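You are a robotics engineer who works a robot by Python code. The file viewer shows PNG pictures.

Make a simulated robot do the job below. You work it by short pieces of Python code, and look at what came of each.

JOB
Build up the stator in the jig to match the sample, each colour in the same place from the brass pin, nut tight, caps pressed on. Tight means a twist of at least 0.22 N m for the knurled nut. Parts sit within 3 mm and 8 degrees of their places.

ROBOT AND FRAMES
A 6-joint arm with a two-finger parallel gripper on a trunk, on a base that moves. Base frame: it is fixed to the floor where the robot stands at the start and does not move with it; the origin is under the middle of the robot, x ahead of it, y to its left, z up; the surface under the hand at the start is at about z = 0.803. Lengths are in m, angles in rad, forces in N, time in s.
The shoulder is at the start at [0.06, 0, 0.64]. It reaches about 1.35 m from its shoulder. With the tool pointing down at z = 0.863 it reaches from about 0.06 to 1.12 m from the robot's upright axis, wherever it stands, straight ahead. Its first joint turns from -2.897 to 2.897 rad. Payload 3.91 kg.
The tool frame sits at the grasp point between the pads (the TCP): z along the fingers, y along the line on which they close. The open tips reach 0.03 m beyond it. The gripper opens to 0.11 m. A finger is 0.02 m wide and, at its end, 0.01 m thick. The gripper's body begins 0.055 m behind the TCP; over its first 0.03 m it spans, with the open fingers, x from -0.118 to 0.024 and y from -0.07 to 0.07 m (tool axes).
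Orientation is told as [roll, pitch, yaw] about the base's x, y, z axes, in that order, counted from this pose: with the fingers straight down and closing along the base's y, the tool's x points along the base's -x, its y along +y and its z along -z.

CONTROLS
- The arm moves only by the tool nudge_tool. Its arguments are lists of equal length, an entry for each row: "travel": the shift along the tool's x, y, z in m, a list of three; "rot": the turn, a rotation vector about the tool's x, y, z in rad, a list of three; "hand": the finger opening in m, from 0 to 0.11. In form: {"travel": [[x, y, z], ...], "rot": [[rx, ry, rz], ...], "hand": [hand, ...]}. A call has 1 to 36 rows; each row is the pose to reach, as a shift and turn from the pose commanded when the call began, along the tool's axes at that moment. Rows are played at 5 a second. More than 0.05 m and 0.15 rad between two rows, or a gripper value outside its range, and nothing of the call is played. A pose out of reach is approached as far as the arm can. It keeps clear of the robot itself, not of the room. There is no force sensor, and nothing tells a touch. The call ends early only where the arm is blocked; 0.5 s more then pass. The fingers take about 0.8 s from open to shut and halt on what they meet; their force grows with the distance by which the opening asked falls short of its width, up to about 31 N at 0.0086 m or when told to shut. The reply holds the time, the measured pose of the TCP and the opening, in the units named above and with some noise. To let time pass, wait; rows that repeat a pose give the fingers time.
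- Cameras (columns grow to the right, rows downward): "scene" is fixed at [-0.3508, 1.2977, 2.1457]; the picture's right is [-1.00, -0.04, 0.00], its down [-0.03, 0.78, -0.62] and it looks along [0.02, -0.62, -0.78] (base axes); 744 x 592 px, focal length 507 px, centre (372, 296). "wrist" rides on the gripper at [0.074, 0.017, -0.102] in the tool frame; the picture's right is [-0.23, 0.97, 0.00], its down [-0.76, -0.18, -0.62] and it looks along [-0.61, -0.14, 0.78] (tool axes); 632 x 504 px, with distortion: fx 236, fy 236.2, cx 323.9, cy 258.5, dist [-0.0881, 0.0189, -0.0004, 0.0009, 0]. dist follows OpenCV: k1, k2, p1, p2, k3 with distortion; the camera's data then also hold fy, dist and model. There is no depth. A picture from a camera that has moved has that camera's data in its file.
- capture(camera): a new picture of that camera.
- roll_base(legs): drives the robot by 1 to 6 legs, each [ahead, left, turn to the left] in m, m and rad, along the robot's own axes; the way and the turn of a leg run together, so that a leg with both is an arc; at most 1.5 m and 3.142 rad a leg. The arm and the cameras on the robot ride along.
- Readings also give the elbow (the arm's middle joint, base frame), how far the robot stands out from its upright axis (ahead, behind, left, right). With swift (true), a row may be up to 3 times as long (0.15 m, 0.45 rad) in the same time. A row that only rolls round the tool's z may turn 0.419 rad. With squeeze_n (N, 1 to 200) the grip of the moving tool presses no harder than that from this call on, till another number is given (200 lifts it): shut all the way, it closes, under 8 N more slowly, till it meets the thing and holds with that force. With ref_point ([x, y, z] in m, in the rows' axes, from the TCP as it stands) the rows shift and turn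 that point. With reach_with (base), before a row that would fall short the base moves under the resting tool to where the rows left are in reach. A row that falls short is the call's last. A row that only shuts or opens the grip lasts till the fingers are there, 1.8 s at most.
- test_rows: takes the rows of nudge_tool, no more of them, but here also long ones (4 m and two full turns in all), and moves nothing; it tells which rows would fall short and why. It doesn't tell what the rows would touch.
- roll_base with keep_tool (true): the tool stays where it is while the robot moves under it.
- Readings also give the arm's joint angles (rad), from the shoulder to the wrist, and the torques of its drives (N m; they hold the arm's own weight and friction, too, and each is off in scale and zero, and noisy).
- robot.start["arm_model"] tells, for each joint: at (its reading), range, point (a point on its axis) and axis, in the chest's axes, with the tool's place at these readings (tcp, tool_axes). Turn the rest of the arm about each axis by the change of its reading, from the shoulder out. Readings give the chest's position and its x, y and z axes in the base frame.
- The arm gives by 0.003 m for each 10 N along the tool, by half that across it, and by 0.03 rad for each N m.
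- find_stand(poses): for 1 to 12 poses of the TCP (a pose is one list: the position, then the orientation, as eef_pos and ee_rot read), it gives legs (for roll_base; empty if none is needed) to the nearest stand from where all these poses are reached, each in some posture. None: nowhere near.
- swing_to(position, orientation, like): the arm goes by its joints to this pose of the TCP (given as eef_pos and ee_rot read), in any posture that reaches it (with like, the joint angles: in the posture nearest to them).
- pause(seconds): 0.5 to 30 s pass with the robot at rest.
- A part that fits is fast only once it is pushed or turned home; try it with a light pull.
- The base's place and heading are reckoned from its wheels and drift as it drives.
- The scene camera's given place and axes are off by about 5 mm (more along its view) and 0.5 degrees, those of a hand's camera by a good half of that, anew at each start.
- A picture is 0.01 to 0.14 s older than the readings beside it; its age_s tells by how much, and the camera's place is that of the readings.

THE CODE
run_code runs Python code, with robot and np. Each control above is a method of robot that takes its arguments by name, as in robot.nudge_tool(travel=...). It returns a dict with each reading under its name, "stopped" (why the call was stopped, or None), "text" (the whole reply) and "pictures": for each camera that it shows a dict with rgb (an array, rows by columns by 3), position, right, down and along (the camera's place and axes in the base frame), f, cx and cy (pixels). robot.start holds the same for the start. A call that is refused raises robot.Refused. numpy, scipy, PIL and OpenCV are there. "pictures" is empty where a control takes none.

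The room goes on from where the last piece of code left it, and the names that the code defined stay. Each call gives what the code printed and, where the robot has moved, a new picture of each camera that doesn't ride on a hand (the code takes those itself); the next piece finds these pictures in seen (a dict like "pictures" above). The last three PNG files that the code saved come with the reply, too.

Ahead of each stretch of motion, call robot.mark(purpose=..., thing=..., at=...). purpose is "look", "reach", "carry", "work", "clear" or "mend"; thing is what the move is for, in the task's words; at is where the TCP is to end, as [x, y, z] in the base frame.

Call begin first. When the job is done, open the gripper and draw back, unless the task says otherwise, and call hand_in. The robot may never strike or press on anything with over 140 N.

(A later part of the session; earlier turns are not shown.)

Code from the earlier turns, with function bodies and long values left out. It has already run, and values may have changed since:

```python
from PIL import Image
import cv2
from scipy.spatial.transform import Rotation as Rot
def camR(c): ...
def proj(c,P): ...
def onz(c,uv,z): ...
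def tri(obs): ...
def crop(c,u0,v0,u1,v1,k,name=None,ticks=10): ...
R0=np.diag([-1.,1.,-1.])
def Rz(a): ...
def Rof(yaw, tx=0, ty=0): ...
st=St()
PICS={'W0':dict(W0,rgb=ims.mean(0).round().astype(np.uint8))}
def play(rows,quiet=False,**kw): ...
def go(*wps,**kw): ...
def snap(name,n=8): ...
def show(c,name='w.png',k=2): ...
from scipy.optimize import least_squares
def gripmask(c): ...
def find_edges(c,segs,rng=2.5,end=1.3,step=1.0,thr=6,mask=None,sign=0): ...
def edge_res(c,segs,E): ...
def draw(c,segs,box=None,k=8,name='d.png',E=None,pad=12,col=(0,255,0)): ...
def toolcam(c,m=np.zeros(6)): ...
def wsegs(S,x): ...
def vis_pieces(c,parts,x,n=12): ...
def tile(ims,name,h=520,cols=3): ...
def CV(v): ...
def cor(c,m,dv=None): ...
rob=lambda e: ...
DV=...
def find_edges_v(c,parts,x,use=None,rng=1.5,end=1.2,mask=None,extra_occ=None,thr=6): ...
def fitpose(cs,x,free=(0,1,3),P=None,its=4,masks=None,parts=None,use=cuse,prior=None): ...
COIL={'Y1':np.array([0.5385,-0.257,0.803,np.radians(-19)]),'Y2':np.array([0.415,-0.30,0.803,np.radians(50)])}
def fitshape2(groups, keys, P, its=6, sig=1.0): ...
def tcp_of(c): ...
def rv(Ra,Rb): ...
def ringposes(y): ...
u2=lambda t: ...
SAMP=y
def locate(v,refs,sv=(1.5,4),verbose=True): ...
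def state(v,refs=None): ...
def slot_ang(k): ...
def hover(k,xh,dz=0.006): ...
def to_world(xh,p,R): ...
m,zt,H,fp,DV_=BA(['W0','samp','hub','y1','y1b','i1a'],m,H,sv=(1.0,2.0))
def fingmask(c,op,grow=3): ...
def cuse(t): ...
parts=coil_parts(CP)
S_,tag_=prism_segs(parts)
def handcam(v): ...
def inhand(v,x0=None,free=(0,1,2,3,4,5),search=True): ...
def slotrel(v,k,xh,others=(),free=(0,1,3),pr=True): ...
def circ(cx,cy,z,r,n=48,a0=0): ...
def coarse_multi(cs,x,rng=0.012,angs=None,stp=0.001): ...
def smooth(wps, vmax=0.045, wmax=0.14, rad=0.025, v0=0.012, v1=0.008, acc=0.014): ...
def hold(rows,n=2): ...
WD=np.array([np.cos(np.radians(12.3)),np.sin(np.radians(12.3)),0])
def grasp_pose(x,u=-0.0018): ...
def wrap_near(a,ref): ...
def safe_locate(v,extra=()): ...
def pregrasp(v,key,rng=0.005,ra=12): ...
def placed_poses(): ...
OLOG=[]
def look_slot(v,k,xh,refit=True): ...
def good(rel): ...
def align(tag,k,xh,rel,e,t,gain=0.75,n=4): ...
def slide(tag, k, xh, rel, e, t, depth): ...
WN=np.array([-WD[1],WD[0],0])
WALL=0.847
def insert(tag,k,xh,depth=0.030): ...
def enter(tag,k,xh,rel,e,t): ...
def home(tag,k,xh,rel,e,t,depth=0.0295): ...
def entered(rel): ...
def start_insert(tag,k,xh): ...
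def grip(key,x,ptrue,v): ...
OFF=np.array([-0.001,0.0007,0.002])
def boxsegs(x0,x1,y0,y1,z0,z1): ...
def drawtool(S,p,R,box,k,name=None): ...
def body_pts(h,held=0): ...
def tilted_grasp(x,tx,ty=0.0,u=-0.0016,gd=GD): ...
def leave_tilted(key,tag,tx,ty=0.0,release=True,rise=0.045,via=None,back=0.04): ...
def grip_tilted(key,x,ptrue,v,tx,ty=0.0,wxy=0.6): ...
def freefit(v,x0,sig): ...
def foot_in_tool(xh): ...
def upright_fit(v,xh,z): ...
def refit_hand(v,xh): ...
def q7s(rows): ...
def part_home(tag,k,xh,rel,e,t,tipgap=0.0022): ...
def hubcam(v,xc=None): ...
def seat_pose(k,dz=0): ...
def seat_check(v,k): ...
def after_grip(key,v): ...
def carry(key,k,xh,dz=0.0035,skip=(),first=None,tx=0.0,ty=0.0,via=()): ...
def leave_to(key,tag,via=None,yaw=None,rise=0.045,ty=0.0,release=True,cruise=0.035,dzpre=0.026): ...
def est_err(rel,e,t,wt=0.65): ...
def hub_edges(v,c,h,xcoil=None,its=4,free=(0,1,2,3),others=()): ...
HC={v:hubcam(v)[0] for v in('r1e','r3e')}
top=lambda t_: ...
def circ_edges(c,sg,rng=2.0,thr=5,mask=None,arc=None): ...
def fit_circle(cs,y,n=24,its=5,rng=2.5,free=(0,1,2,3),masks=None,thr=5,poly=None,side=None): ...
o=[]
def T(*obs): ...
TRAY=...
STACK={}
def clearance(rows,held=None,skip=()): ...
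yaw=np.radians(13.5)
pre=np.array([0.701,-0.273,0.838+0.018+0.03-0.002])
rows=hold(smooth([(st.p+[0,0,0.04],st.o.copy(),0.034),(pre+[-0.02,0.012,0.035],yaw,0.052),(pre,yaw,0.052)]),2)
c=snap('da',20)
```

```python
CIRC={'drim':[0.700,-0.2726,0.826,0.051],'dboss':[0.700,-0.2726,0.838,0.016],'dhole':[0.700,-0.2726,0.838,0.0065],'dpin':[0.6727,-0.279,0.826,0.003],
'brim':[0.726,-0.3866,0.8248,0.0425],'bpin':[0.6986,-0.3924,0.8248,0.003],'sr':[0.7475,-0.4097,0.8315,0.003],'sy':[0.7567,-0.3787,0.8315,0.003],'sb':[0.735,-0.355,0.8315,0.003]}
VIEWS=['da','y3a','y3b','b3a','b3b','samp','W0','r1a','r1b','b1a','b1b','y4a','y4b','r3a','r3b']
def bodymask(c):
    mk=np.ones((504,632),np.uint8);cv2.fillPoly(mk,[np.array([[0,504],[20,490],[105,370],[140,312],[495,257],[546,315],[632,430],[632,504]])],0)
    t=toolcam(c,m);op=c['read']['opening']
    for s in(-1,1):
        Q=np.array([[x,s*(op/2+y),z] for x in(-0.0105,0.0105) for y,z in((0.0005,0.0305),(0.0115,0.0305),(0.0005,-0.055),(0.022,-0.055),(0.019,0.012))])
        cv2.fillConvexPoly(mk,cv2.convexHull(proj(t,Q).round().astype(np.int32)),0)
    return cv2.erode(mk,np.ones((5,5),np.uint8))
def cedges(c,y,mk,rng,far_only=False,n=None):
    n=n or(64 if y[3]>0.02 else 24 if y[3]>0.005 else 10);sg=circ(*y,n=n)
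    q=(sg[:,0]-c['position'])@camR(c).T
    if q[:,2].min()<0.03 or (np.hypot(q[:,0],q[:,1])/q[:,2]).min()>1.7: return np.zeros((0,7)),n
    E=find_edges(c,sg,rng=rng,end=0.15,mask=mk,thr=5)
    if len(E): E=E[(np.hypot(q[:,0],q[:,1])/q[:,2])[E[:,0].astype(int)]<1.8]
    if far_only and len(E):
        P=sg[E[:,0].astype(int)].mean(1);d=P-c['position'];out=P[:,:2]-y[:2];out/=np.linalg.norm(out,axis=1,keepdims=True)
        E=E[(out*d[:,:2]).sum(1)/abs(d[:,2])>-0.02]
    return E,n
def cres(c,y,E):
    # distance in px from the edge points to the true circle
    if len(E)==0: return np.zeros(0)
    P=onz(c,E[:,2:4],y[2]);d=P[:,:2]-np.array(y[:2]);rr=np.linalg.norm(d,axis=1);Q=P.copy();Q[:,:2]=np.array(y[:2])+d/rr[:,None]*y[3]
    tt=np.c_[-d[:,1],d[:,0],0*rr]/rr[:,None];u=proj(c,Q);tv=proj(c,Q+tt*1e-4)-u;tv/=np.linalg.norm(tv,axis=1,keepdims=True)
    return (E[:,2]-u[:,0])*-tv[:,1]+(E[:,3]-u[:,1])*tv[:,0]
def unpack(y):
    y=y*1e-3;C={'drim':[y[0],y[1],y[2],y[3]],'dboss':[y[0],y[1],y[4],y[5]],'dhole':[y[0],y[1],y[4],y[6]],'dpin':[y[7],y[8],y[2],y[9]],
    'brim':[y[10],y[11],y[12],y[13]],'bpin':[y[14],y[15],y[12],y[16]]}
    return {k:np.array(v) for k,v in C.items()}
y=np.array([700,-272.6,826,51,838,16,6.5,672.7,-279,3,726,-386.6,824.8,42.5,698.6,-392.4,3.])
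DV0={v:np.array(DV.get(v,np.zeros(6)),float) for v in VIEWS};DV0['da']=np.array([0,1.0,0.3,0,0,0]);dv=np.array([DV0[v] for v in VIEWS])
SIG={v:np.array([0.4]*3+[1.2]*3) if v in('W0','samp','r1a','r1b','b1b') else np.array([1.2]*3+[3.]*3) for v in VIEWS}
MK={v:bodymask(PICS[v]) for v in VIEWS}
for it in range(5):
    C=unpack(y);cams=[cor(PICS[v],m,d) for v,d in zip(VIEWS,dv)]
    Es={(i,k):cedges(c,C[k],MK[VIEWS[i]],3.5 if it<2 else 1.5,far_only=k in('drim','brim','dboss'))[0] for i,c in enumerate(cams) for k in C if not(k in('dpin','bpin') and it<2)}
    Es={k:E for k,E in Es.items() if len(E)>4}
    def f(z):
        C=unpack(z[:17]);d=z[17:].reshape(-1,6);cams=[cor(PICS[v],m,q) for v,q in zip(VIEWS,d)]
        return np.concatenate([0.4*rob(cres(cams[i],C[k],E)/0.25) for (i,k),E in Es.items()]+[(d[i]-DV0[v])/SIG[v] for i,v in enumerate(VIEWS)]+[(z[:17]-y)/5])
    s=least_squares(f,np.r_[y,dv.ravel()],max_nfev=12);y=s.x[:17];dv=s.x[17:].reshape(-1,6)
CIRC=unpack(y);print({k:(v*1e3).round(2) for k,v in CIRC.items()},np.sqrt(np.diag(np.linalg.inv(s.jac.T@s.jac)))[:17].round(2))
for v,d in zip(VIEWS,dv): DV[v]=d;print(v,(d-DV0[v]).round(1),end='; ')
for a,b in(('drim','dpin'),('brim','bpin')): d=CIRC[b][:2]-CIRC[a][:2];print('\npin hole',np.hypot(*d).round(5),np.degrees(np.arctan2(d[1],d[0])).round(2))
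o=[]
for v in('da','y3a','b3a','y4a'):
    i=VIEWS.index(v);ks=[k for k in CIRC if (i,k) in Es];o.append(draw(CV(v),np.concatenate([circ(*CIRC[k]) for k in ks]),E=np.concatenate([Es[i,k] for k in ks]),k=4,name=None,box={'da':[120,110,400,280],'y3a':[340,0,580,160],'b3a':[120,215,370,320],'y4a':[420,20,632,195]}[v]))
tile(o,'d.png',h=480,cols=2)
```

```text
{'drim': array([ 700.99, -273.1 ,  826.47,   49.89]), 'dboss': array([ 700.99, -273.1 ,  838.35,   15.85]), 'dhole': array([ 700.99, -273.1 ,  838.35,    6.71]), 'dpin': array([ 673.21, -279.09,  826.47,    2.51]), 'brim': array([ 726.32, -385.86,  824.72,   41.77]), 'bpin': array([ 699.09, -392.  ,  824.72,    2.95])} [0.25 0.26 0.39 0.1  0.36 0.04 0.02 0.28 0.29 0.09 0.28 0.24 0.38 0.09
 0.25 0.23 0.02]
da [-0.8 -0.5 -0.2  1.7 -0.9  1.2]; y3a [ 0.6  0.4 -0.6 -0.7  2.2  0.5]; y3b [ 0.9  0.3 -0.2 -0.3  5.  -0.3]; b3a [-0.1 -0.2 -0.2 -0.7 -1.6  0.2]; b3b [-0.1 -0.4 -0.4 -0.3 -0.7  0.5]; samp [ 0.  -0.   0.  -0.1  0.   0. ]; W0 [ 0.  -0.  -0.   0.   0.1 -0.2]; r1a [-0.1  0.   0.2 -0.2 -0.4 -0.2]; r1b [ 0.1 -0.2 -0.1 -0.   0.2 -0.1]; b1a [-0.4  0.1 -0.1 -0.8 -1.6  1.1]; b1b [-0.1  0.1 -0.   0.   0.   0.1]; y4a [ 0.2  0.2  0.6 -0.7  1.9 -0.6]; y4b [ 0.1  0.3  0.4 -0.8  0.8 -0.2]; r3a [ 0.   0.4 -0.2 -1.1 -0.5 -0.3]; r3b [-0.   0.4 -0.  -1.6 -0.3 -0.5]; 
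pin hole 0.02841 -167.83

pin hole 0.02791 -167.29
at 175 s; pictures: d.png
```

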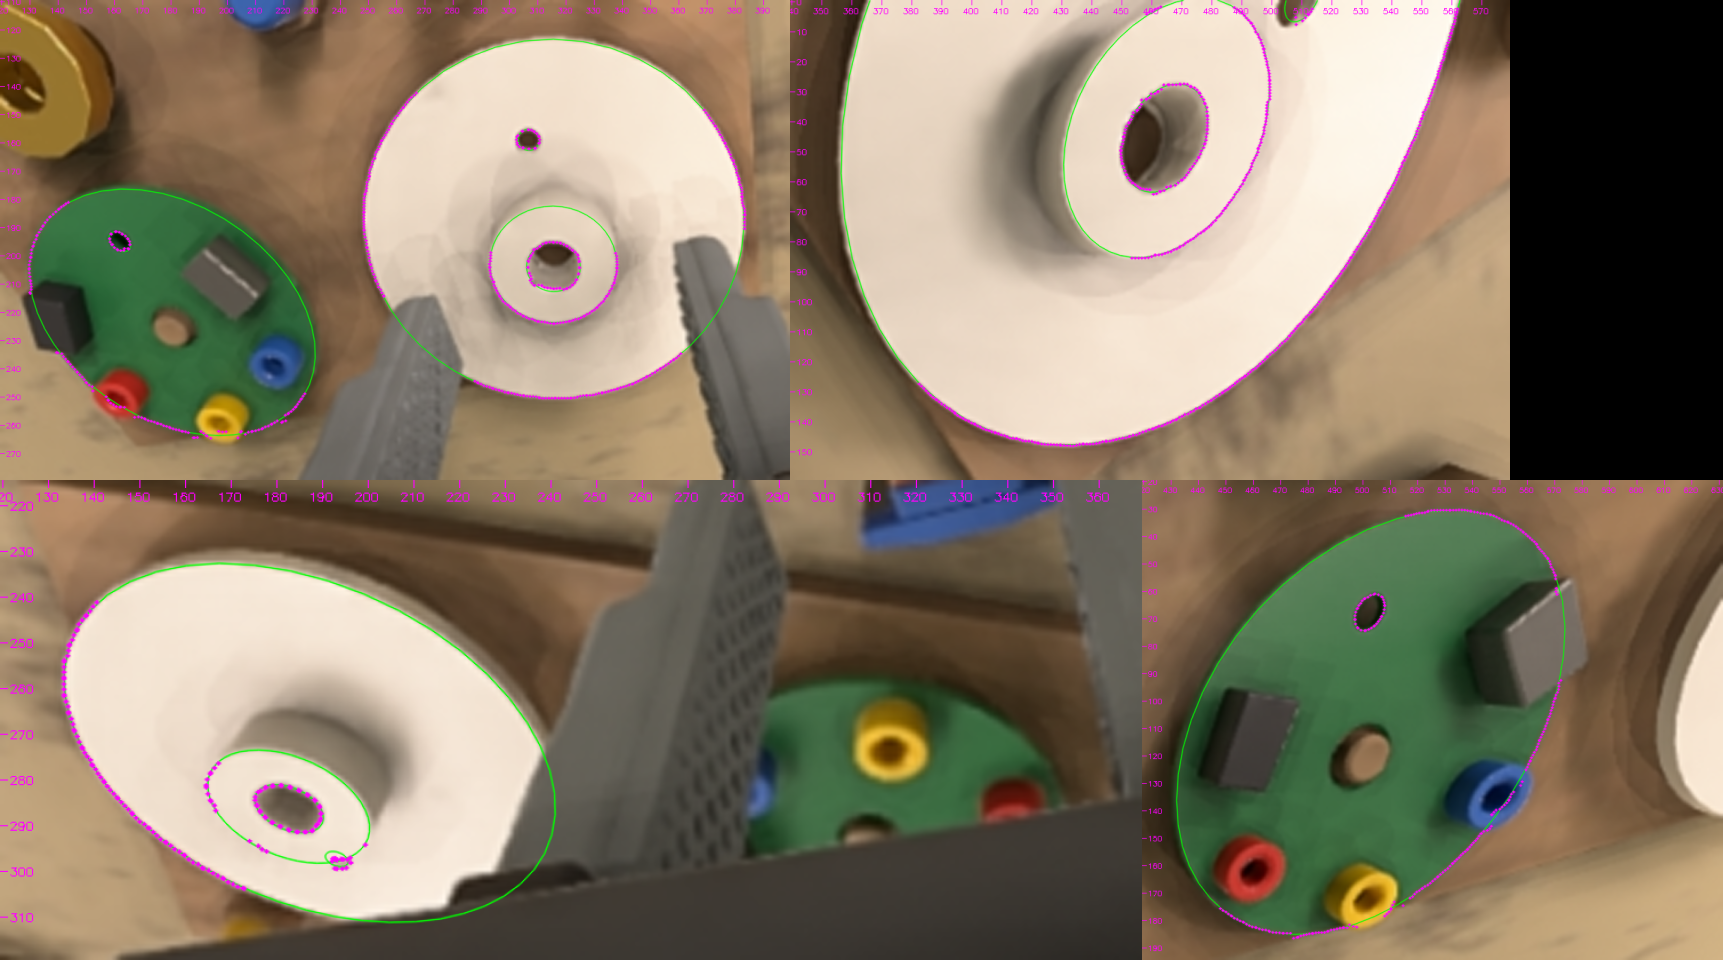

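```python
pt,_=tcp_of(CV('da'));d=pt-st.p;print(d*1e3);d[:2]=0.6*d[:2]+0.4*OFF[:2];d[2]=0.0032
yaw=np.radians(12.5);tg=np.r_[CIRC['drim'][:2],0.8265+0.0025+0.03]-d
r=go(dict(p=tg+[0,0,0.012],yaw=yaw,h=0.044,v=0.016),dict(p=tg+[0,0,0.003],h=0.042),dict(p=tg,h=0.041),dict(n=1),dict(h=0.0))
snap('db',20)
def fit_disc(c,x0,model,mk,its=5,tilt=0.002,rng=3):
    # x: centre x,y,z(top face), pin angle, tilt x, tilt y; circles are fitted in the part's own frame
    x=np.array(x0,float);sc=np.array([1e-3,1e-3,1e-3,.02,.02,.02])
    def local(x):
        R=Rot.from_rotvec([x[4],x[5],0]).as_matrix()@Rz(x[3]);d=dict(c);d.update(position=R.T@(c['position']-x[:3]),right=R.T@c['right'],down=R.T@c['down'],along=R.T@c['along']);return d
    for it in range(its):
        lc=local(x);Es=[cedges(lc,np.array(y),mk,rng if it<2 else 1.3,far_only=fo)[0] for y,fo,w,flt in model]
        Es=[E[flt(onz(lc,E[:,2:4],y[2]))] if flt and len(E) else E for E,(y,fo,w,flt) in zip(Es,model)]
        def f(d):
            z=x+d*sc;lc=local(z);return np.concatenate([w*rob(cres(lc,y,E)/0.25) for (y,fo,w,flt),E in zip(model,Es)]+[(z-x0)/np.array([.005,.005,.003,.1,tilt,tilt])])
        s=least_squares(f,np.zeros(6));x=x+s.x*sc
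    lc=local(x);q=[(len(E),round(float(np.median(abs(cres(lc,y,E)))*1.48),2) if len(E) else 0) for (y,fo,w,flt),E in zip(model,Es)]
    return x,q,draw(lc,np.concatenate([circ(*y) for y,_,_,_ in model]),E=np.concatenate(Es),k=5,name=None)
DISC=[((0,0,0,0.04989),True,0.5,None),((0,0,-0.003,0.04989),False,0.0,None),((0,0,0.01188,0.01585),True,0.5,None),((0,0,0.01188,0.00671),False,0.5,None),((0.028,0,0,0.00295),False,1.0,lambda P:P[:,0]>0.0265)]
ch=handcam('db');xd,q,im=fit_disc(ch,[0,0,-0.0325,np.pi,0,0],DISC,bodymask(PICS['db']),tilt=0.003);print(((xd-[0,0,0,np.pi,0,0])*1e3).round(2),q);Image.fromarray(im).save('d.png')
```

```text
[-0.15847732  2.07445452  4.52337355]
t 176.8 cmd [ 0.7015 -0.2746  0.8558] [0.218 0.    0.   ] err mm [0.  0.3 1.5] rot [ 0.003 -0.003 -0.003] open 0.031 q7 -0.625 stopped None
[  1.45   0.04 -33.89   3.4   -0.47   3.61] [(192, 0.14), (238, 0.25), (47, 0.23), (72, 0.25), (19, 0.26)]
at 177 s; pictures: scene, d.png
```

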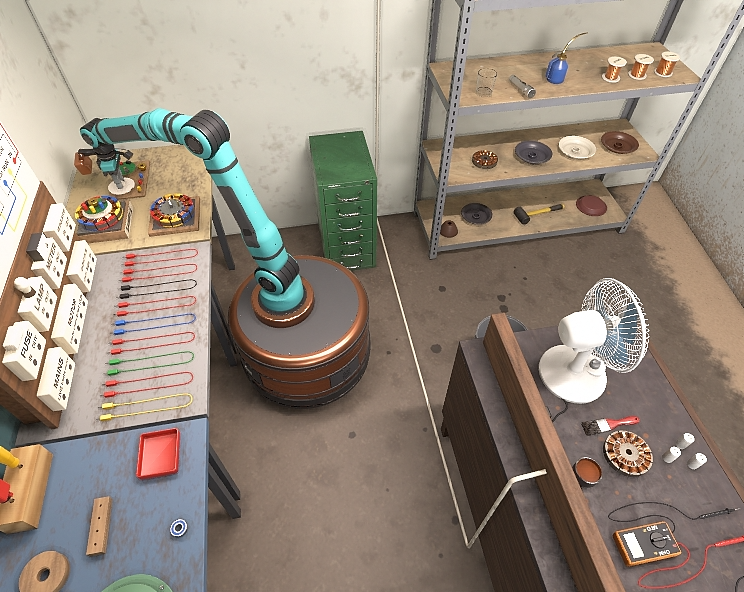

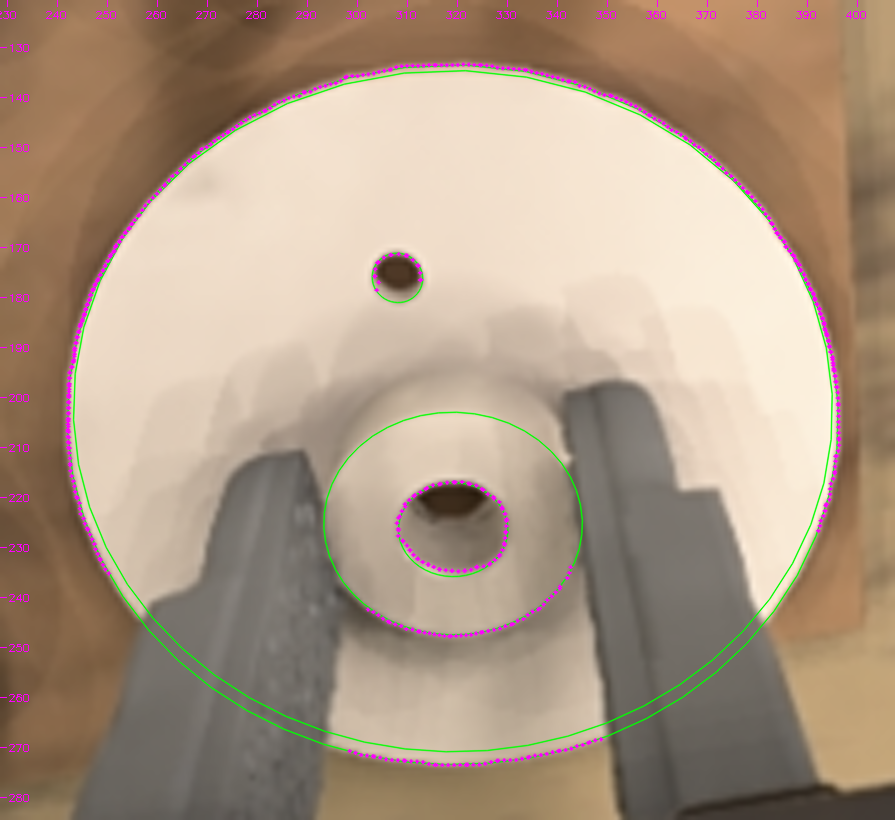

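```python
HC['r1d']=hubcam('r1d',seat_pose(1,0.025))[0]
RING={}
for k_ in range(-6,6):
    vs=[v for v in('r1e','r1c','r1d','r3e','r3c','b4c2') if not(k_==1 and v!='r1e') and not(k_==-5 and v in('r3c','b4c2')) and not(k_==-1 and v=='b4c2')]
    s0=seat_pose(k_,-0.0006);RING[k_]=fitpose([HC[v] for v in vs],s0,free=(0,1,3),masks=[bodymask(HC[v]) for v in vs],use=top,its=6)[0]
def ringloc(v,occ=(),its=5,pr=True,ks=range(-6,6),sv=(2.,3.),c0=None):
    c0=c0 or cor(PICS[v],m);mk0=bodymask(c0);d=np.zeros(6)
    def cam(d):
        c=dict(c0);Q=Rot.from_rotvec(d[3:]*1e-3).as_matrix();c['position']=c0['position']+d[:3]*1e-3
        for n in('right','down','along'): c[n]=Q@c0[n]
        return c
    for it in range(its):
        c=cam(d);mk=mk0.copy()
        for cc,P in occ: cv2.fillConvexPoly(mk,cv2.convexHull(proj(cc or c,P).round().astype(np.int32)),0)
        mk=cv2.erode(mk,np.ones((5,5),np.uint8))
        Es={k:find_edges_v(c,parts,RING[k],top,rng=2.8 if it<2 else 1.3,mask=mk) for k in ks}
        f=lambda d:np.concatenate([0.3*rob(edge_res(cam(d),wsegs(S_,RING[k]),E)/0.35) for k,E in Es.items()]+[d[:3]/sv[0],d[3:]/sv[1]])
        s=least_squares(f,d);d=s.x
    c=cam(d);ee=np.concatenate([edge_res(c,wsegs(S_,RING[k]),E) for k,E in Es.items()])
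    if pr: print(v,'ring dv',d.round(2),len(ee),round(float(np.median(abs(ee))*1.48),2))
    return c,np.concatenate(list(Es.values()))
def cyl(x,y,z0,z1,r): return np.array([[x+r*np.cos(a),y+r*np.sin(a),z] for a in np.arange(0,6.28,0.15) for z in(z0,z1)])
for v in('r1e','r1c'):
    c,_=ringloc(v,[(None,cyl(H[0],H[1],0.89,0.893,0.05))],ks=[k for k in range(-6,6) if k!=1]);print('  vs hub',((tcp_of(c)[0]-tcp_of(HC[v])[0])*1e3).round(2),rv(tcp_of(c)[1],tcp_of(HC[v])[1]).round(1))
PINA=H[3]+np.radians(195)
def disc_hover(xd,ztop):
    yaw=PINA-xd[3];return np.r_[H[:2],ztop]-Rz(yaw)@xd[:3]-np.array([-0.001,0.0007,0.0026]),yaw
p,yaw=disc_hover(xd,H[2]+0.036+0.003+0.0035);TRAY.pop('disc')
rows=hold(smooth([(st.p+[0,0,0.05],st.o.copy(),0),(np.r_[p[:2]+[0.08,-0.047],0.945],yaw,0),(p+[0,0,0.014],yaw,0),(p,yaw,0)],v1=0.004,rad=0.02),2);print(clearance(rows,held=(0.05,0.037,0.031)))
robot.mark(purpose='carry',thing='white disc',at=(p-[0,0,0.039]).round(4).tolist())
r=play(rows);c=snap('dc',20);show(c)
```

```text
r1e ring dv [ 0.46  1.07  1.25  0.84  0.87 -0.44] 418 0.28
  vs hub [ 0.06 -0.07 -0.04] [0.8 0.9 0.4]
r1c ring dv [-0.33 -0.84  0.92 -0.49  2.98 -0.04] 564 0.29
  vs hub [ 0.19 -0.07 -0.11] [-0.5  3.  -0.1]
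{'rcap': (0.0124, 1), 'stud': (0.0041, 12), 'pin': (0.0106, 12)}
t 180.0 cmd [ 0.4483 -0.1251  0.9276] [0.217 0.    0.   ] err mm [-2.2  1.6  2.7] rot [ 0.002 -0.002 -0.002] open 0.031 q7 -0.529 stopped None
at 180 s; pictures: scene, w.png
```

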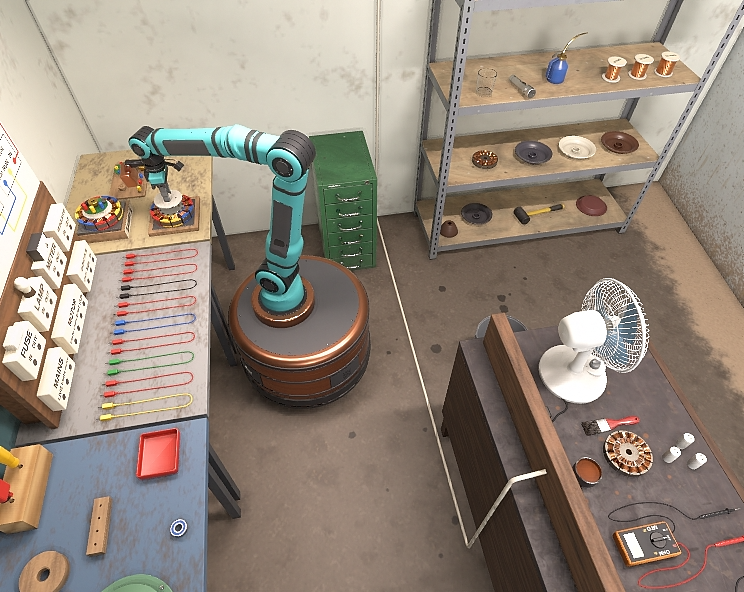

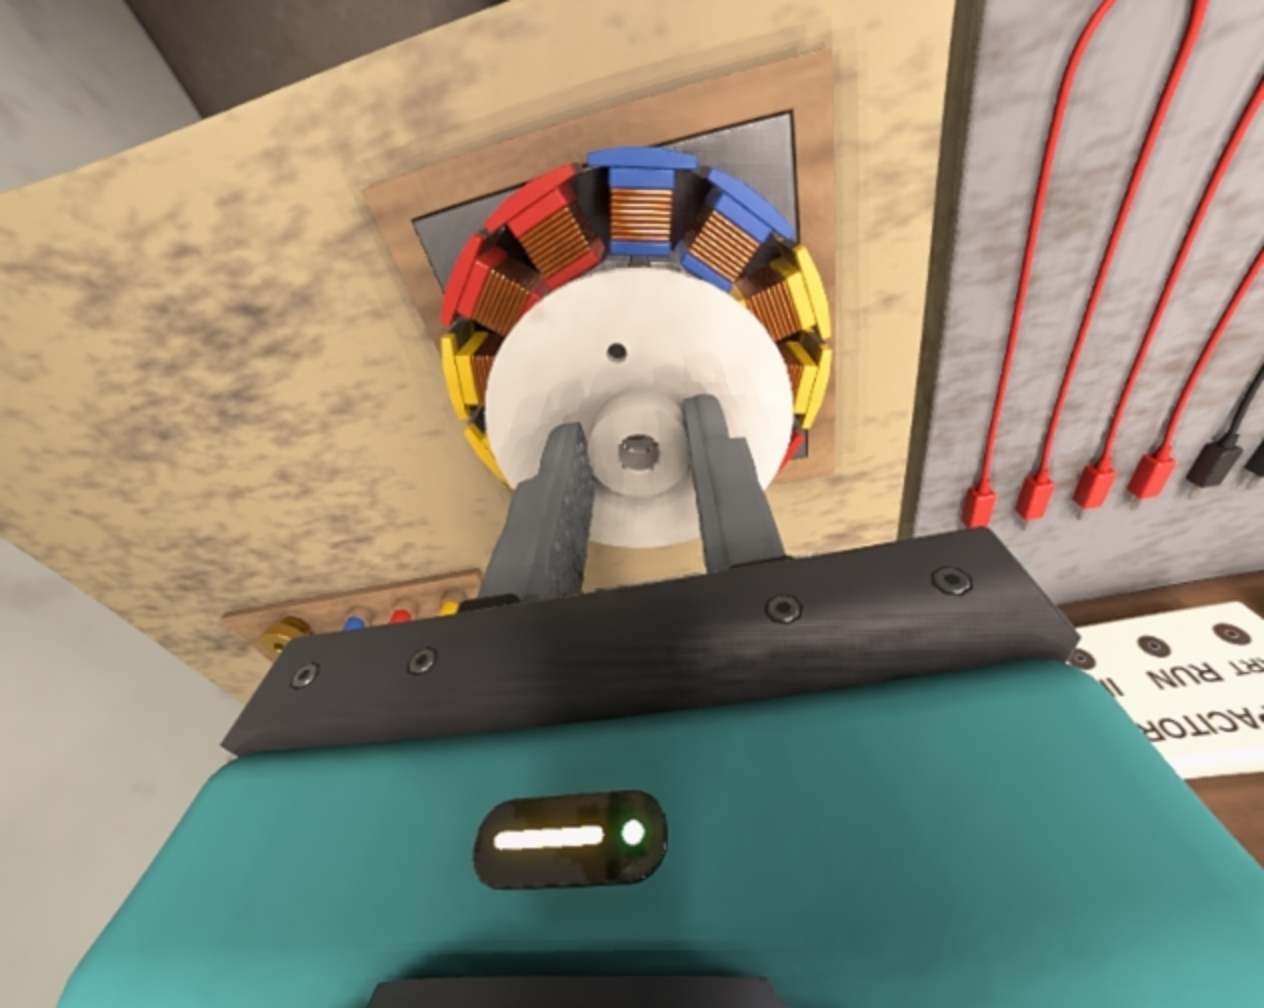

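```python
def part_rel(v,xd,model,rad,thick,tilt=0.01,hts=0.012,extra=(),refit=True):
    ch=handcam(v)
    if refit: x,q,im=fit_disc(ch,xd,model,bodymask(PICS[v]),tilt=tilt,rng=2)
    else: x,q,im=xd,None,None
    c,E=ringloc(v,[(ch,cyl(x[0],x[1],x[2]-thick,x[2],rad+0.0005))]+list(extra));p,R=tcp_of(c);Rw=R@R0
    Rp=Rw@Rot.from_rotvec([x[4],x[5],0]).as_matrix()@Rz(x[3]);cb=p+Rw@x[:3]-thick*Rp[:,2];ang=np.arctan2(Rp[1,0],Rp[0,0])
    rel=cb-H[:3];da=(ang-PINA+np.pi)%(2*np.pi)-np.pi;off=p-st.p;OLOG.append((v,None,off))
    print('  in hand',((x-[0,0,0,np.pi,0,0])*1e3).round(2),q);print('  underside from hub centre (mm)',(rel*1e3).round(2),'turn (mrad)',round(da*1e3,1),'tilt',(Rp[:2,2]*1e3).round(1),'true-cmd',(off*1e3).round(2),PICS[v]['read']['joint torques'])
    sg=np.concatenate([vis_pieces(c,parts,RING[k]) for k in(-6,-5,-4,-3,3,4,5)])
    return rel,da,x,draw(c,sg,E=E,k=4,name=None,box=[210,55,430,285])
rel,da,xd,im=part_rel('dc',xd,DISC,0.05,0.003);Image.fromarray(im).save('d.png')
```

```text
dc ring dv [ 0.21  0.38  0.5  -0.4   0.48 -0.64] 989 0.38
  in hand [ 1.390e+00  2.000e-02 -3.379e+01  2.650e+00  6.000e-01  5.380e+00] [(193, 0.16), (244, 0.29), (48, 0.14), (72, 0.73), (20, 0.28)]
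  underside from hub centre (mm) [-0.42  0.96 39.78] turn (mrad) -1.5 tilt [ 2.4 -2.3] true-cmd [-1.46  1.59  2.78] [2.83, -4.47, -2.42, -22.51, -0.08, -0.49, 0.13]
at 180 s; pictures: d.png
```

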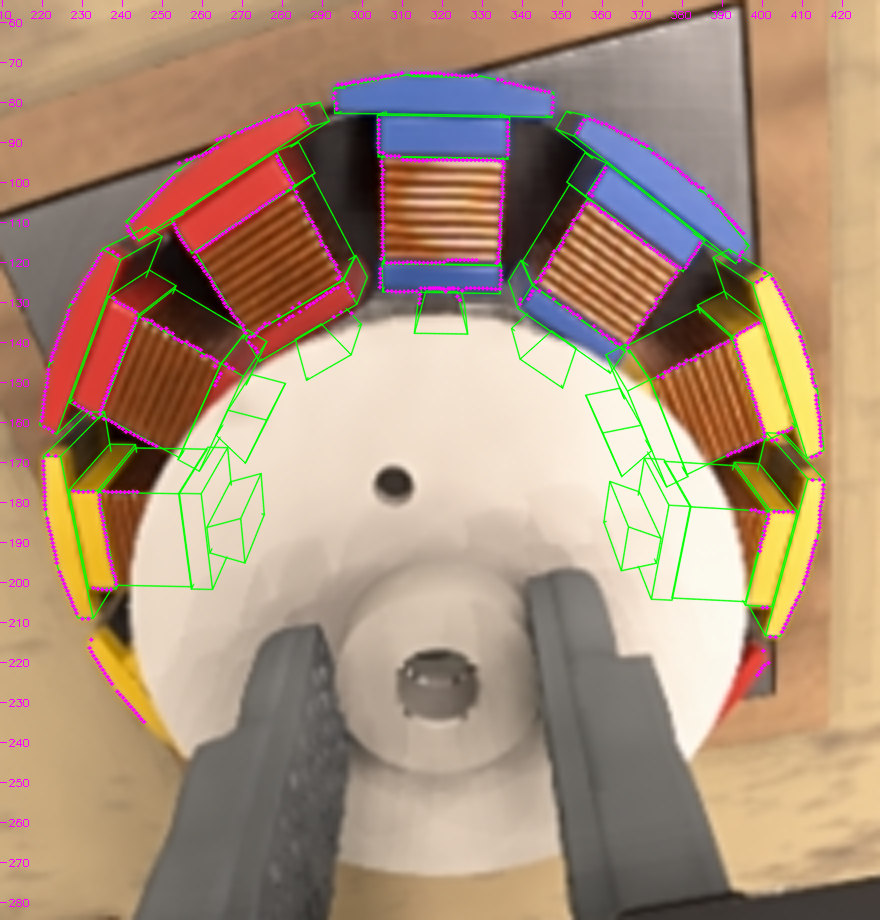

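```python
def corr_xy(rel,wt=0.7): return np.r_[rel[:2]-(OLOG[-1][2]-OFF)[:2]*(1-wt),0]
p0=st.p-corr_xy(rel);z0=st.p[2]-rel[2]
go(dict(p=np.r_[p0[:2],z0+0.037],yaw=st.o[0]-da,v=0.003),dict(p=np.r_[p0[:2],z0+0.0305],v=0.0022),dict(n=1),quiet=True)
snap('dd',12);rel,da,xd2,im=part_rel('dd',xd,DISC,0.05,0.003);tile([im,crop(PICS['dd'],270,155,370,255,9)],'d.png',h=700)
```

```text
dd ring dv [ 0.53  0.06  0.49 -1.25  0.91 -1.17] 1045 0.36
  in hand [  1.37   0.06 -33.75   4.45   0.67   5.77] [(192, 0.17), (232, 0.32), (48, 0.19), (72, 0.74), (20, 0.25)]
  underside from hub centre (mm) [-0.27  0.28 30.9 ] turn (mrad) 0.3 tilt [ 2.9 -0.8] true-cmd [-1.55  1.62  3.14] [2.68, -4.26, -2.46, -22.49, -0.03, -0.45, 0.16]
at 181 s; pictures: scene, d.png
```

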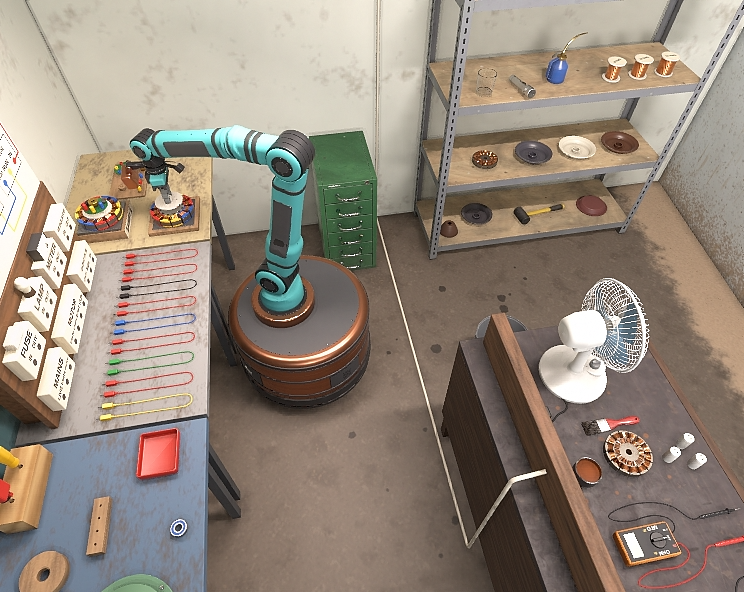

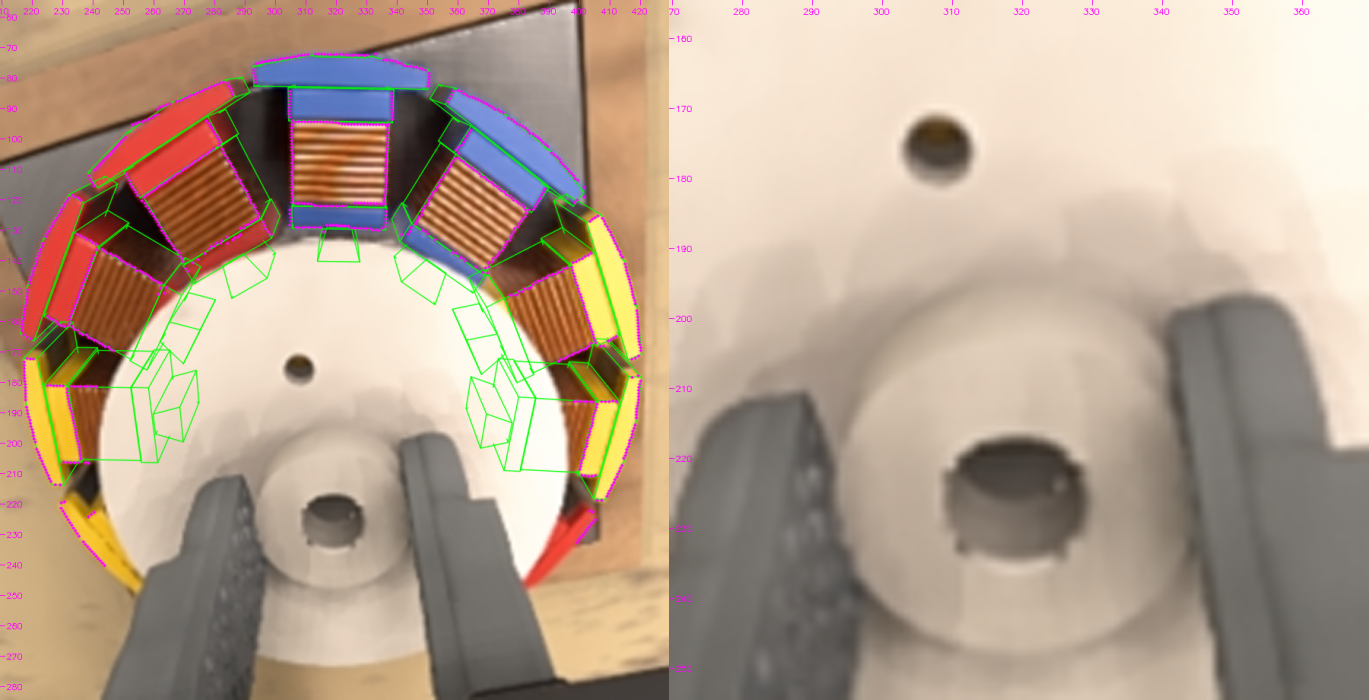

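```python
go(dict(p=st.p-np.r_[rel[:2]*0.7,0.009],v=0.003),dict(n=1),quiet=True)
snap('de',12);rel,da,xd2,im=part_rel('de',xd,DISC,0.05,0.003);ims_=[crop(PICS['de'],230,120,410,280,5)]
if rel[2]<0.024 and abs(xd2[5]-xd[5])<0.012:
    go(dict(p=st.p-np.r_[rel[:2]*0.5,rel[2]+0.0025],v=0.007),dict(n=2),quiet=True)
    snap('df',12);rel,da,xd2,im=part_rel('df',xd,DISC,0.05,0.003);ims_.append(crop(PICS['df'],200,60,440,280,4))
tile(ims_,'d.png',h=700)
```

```text
de ring dv [-1.53  0.33  0.92 -1.47  0.3  -1.97] 1070 0.35
  in hand [  1.38   0.05 -33.73   0.48   0.86   4.57] [(193, 0.17), (235, 0.27), (48, 0.18), (72, 0.73), (20, 0.1)]
  underside from hub centre (mm) [-0.45 -0.53 22.04] turn (mrad) -3.2 tilt [ 0.7 -2. ] true-cmd [-1.99  1.    3.25] [2.74, -4.5, -2.39, -21.82, -0.27, -0.22, 0.21]
df ring dv [-0.66 -0.29  0.76 -1.56  1.91 -1.13] 1238 0.37
  in hand [  1.15   0.09 -30.71   9.03   4.29  -6.45] [(208, 0.18), (239, 0.39), (27, 0.27), (64, 1.0), (20, 0.12)]
  underside from hub centre (mm) [ 0.41 -0.41  1.5 ] turn (mrad) 4.9 tilt [ -4.3 -10.4] true-cmd [-0.96  0.75  4.24] [3.44, -2.88, -2.42, -22.56, -0.96, -1.34, 0.19]
at 184 s; pictures: scene, d.png
```

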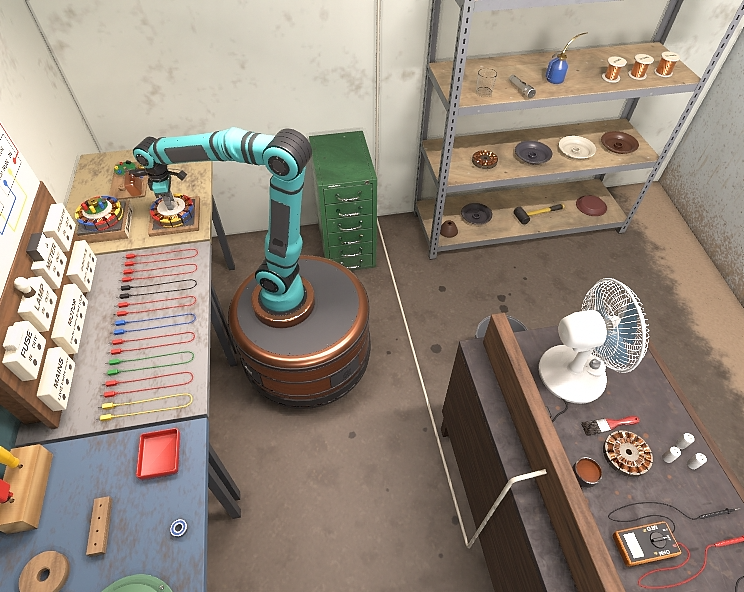

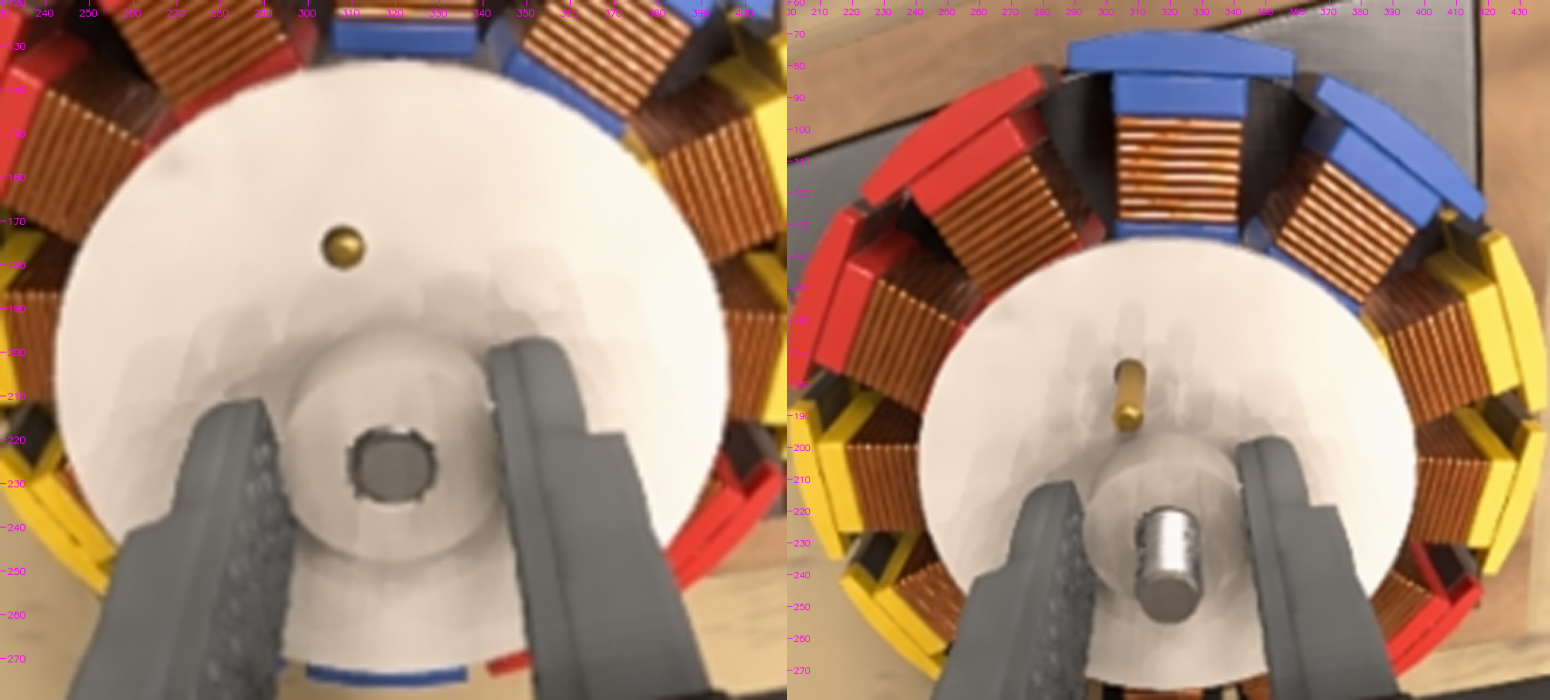

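```python
robot.mark(purpose='clear',thing='white disc',at=(st.p+[0,0,0.05]).round(4).tolist())
go(dict(h=0.044),dict(n=1),quiet=True)
snap('dg',16);rel,da,xd2,im=part_rel('dg',xd2,DISC,0.05,0.003)
# the sample, measured in the same way
cs=[CV('samp')];y=SAMP.copy();u2=lambda t:t[1]=='top' and (t[0]==4 or (t[0]==3 and t[2]!=1)) and cuse(t)
for it in range(6):
    Es=[[find_edges_v(c,parts,x,u2,rng=1.3) for x in ringposes(y)] for c in cs]
    s=least_squares(lambda y:np.concatenate([rob(edge_res(c,wsegs(S_,x),E)/0.3) for c,EE in zip(cs,Es) for x,E in zip(ringposes(y),EE)]+[[(y[4]-0.0600)/0.0002]]),y,x_scale=1e-3);y=s.x
SAMP=y;zh=y[2]+0.0288;print('sample ring',y.round(4),'hub top',round(zh,4))
c=CV('samp');mk=bodymask(c)
for nm,r_,z_ in(('disc',0.04989,0.891),('board',0.04177,0.905)):
    yy=np.array([y[0],y[1],z_,r_])
    for it in range(5):
        E=cedges(c,yy,mk,3 if it<2 else 1.3)[0]
        if nm=='disc': E=E[E[:,3]<170]
        s=least_squares(lambda d:rob(cres(c,yy+np.r_[d*1e-3,0],E)/0.25),np.zeros(3));yy[:3]+=s.x*1e-3
    print(nm,yy.round(4),'above hub',round((yy[2]-zh)*1e3,1),len(E),np.median(abs(s.fun)).round(2))
c=CV('b3b');print('rim thickness px check');sg=np.concatenate([circ(*CIRC['drim'][:2],CIRC['drim'][2]-t_,0.04989,64) for t_ in(0,0.003,0.004)])
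tile([draw(c,sg,box=[130,235,230,300],k=12,name=None),crop(PICS['dg'],200,60,440,280,4)],'d.png',h=700)
```

```text
dg ring dv [-0.18  0.68 -0.26  0.05  0.73 -0.21] 1191 0.42
  in hand [  0.34   1.78 -30.06   8.19   7.    -0.65] [(200, 0.15), (242, 0.57), (57, 0.3), (62, 0.81), (20, 0.2)]
  underside from hub centre (mm) [ 0.22 -0.44  1.07] turn (mrad) 3.6 tilt [ 2.7 -3.3] true-cmd [ 0.05 -0.48  3.17] [1.81, -5.47, -2.33, -22.35, -0.17, -0.47, 0.19]
sample ring [ 0.6909 -0.0629  0.858  -0.0407  0.06  ] hub top 0.8868
disc [ 0.6906 -0.0629  0.8919  0.0499] above hub 5.1 229 0.57
board [ 0.6908 -0.0628  0.9059  0.0418] above hub 19.1 307 0.43
rim thickness px check
at 185 s; pictures: scene, d.png
```

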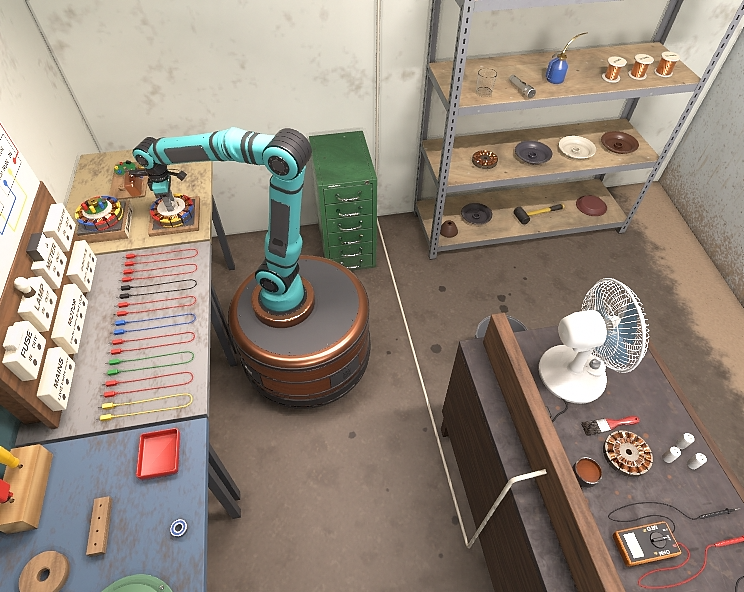

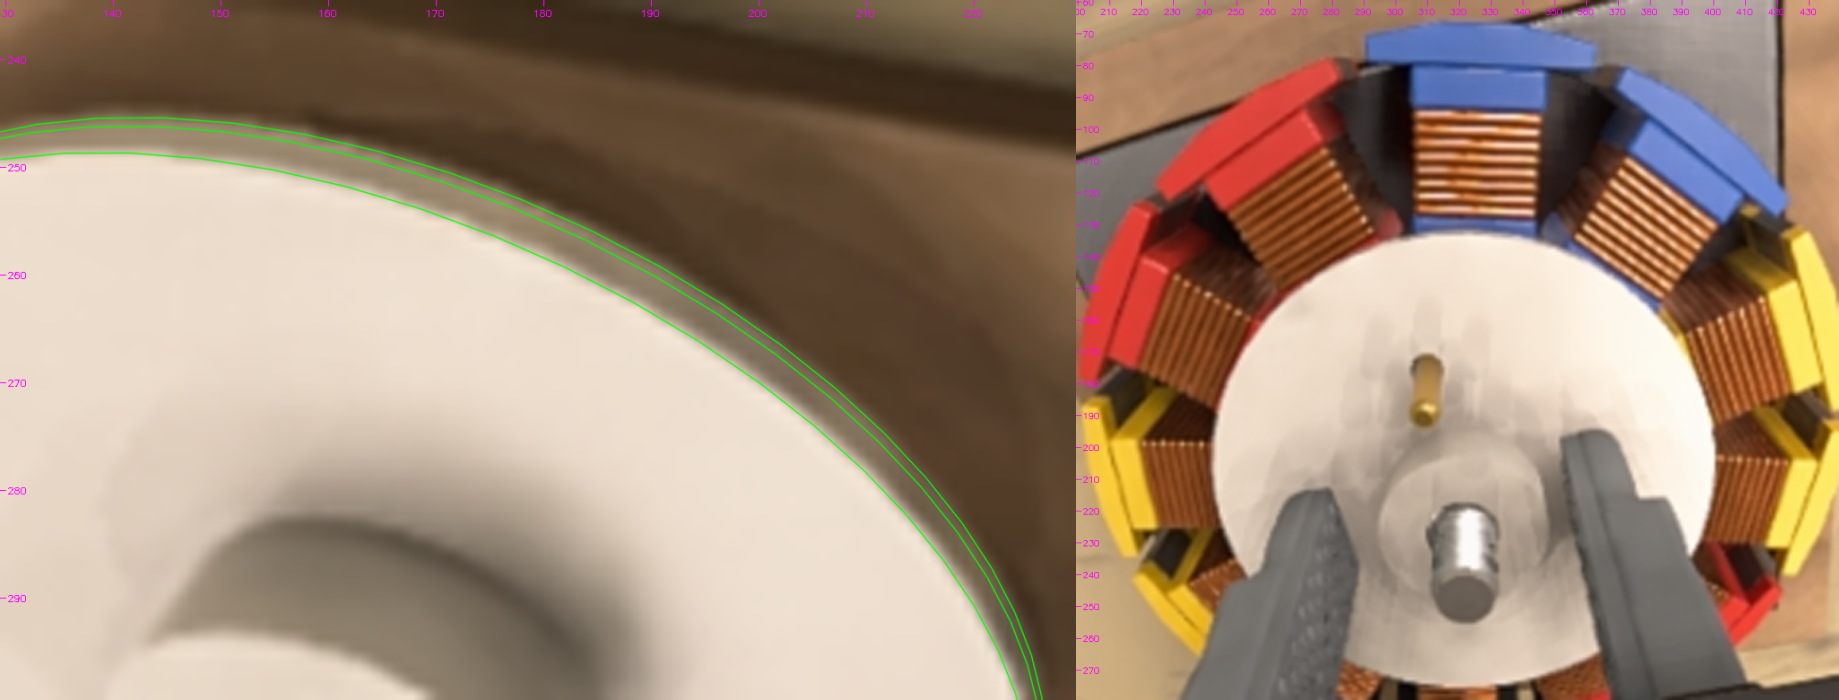

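```python
STACK['disc']=(H[0],H[1],0.05,0.858)
yaw=np.radians(12.7);pre=np.array([0.7272,-0.3864,0.8247+0.022+0.03-0.002])
rows=hold(smooth([(st.p+[0,0,0.052],st.o.copy(),0.05),(pre+[-0.02,0.02,0.035],yaw,0.1),(pre,yaw,0.1)],rad=0.015),2);print(clearance(rows))
robot.mark(purpose='reach',thing='green board',at=[0.726,-0.386,0.848])
r=play(rows);c=snap('pa',20);show(c);safe_locate('pa',['r1a','r1b'])
BOARD=[((0,0,0,0.04177),False,0.5,lambda P:P[:,0]>-0.012),((0,0,0,0.04177),True,0.5,lambda P:(P[:,0]<=-0.012)&(np.min([np.hypot(P[:,0]+0.0375*np.cos(a),P[:,1]+0.0375*np.sin(a)) for a in(-0.97,0,0.97)],0)>0.011)),((0.028,0,0,0.00295),False,1.0,None),((0,0,0,0.0067),False,0.5,None)]
xb,q,im=fit_disc(CV('pa'),[0.7263,-0.3859,0.8247,np.radians(192.7),0,0],BOARD,bodymask(c));print(xb.round(4),np.degrees(xb[3]),q);Image.fromarray(im).save('d.png')
```

```text
{'ring': (0.0061, 0), 'disc': (0.0031, 0), 'stud': (0.0132, 2), 'board': (0.0117, 12)}
t 188.3 cmd [ 0.7272 -0.3864  0.8747] [0.222 0.    0.   ] err mm [-1.   0.1  1.6] rot [ 0.006  0.002 -0.003] open 0.1001 q7 -0.747 stopped None
pa n 7 dv [-1.19  0.78 -0.25  0.96  0.92 -1.58] +- [0.72 0.73 0.81 3.43 3.19 2.8 ] res 0.073
[ 7.2630e-01 -3.8600e-01  8.2460e-01  3.3599e+00  2.0000e-04 -3.8000e-03] 192.50691129647012 [(226, 0.32), (52, 0.26), (30, 0.44), (58, 0.54)]
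at 188 s; pictures: scene, w.png, d.png
```

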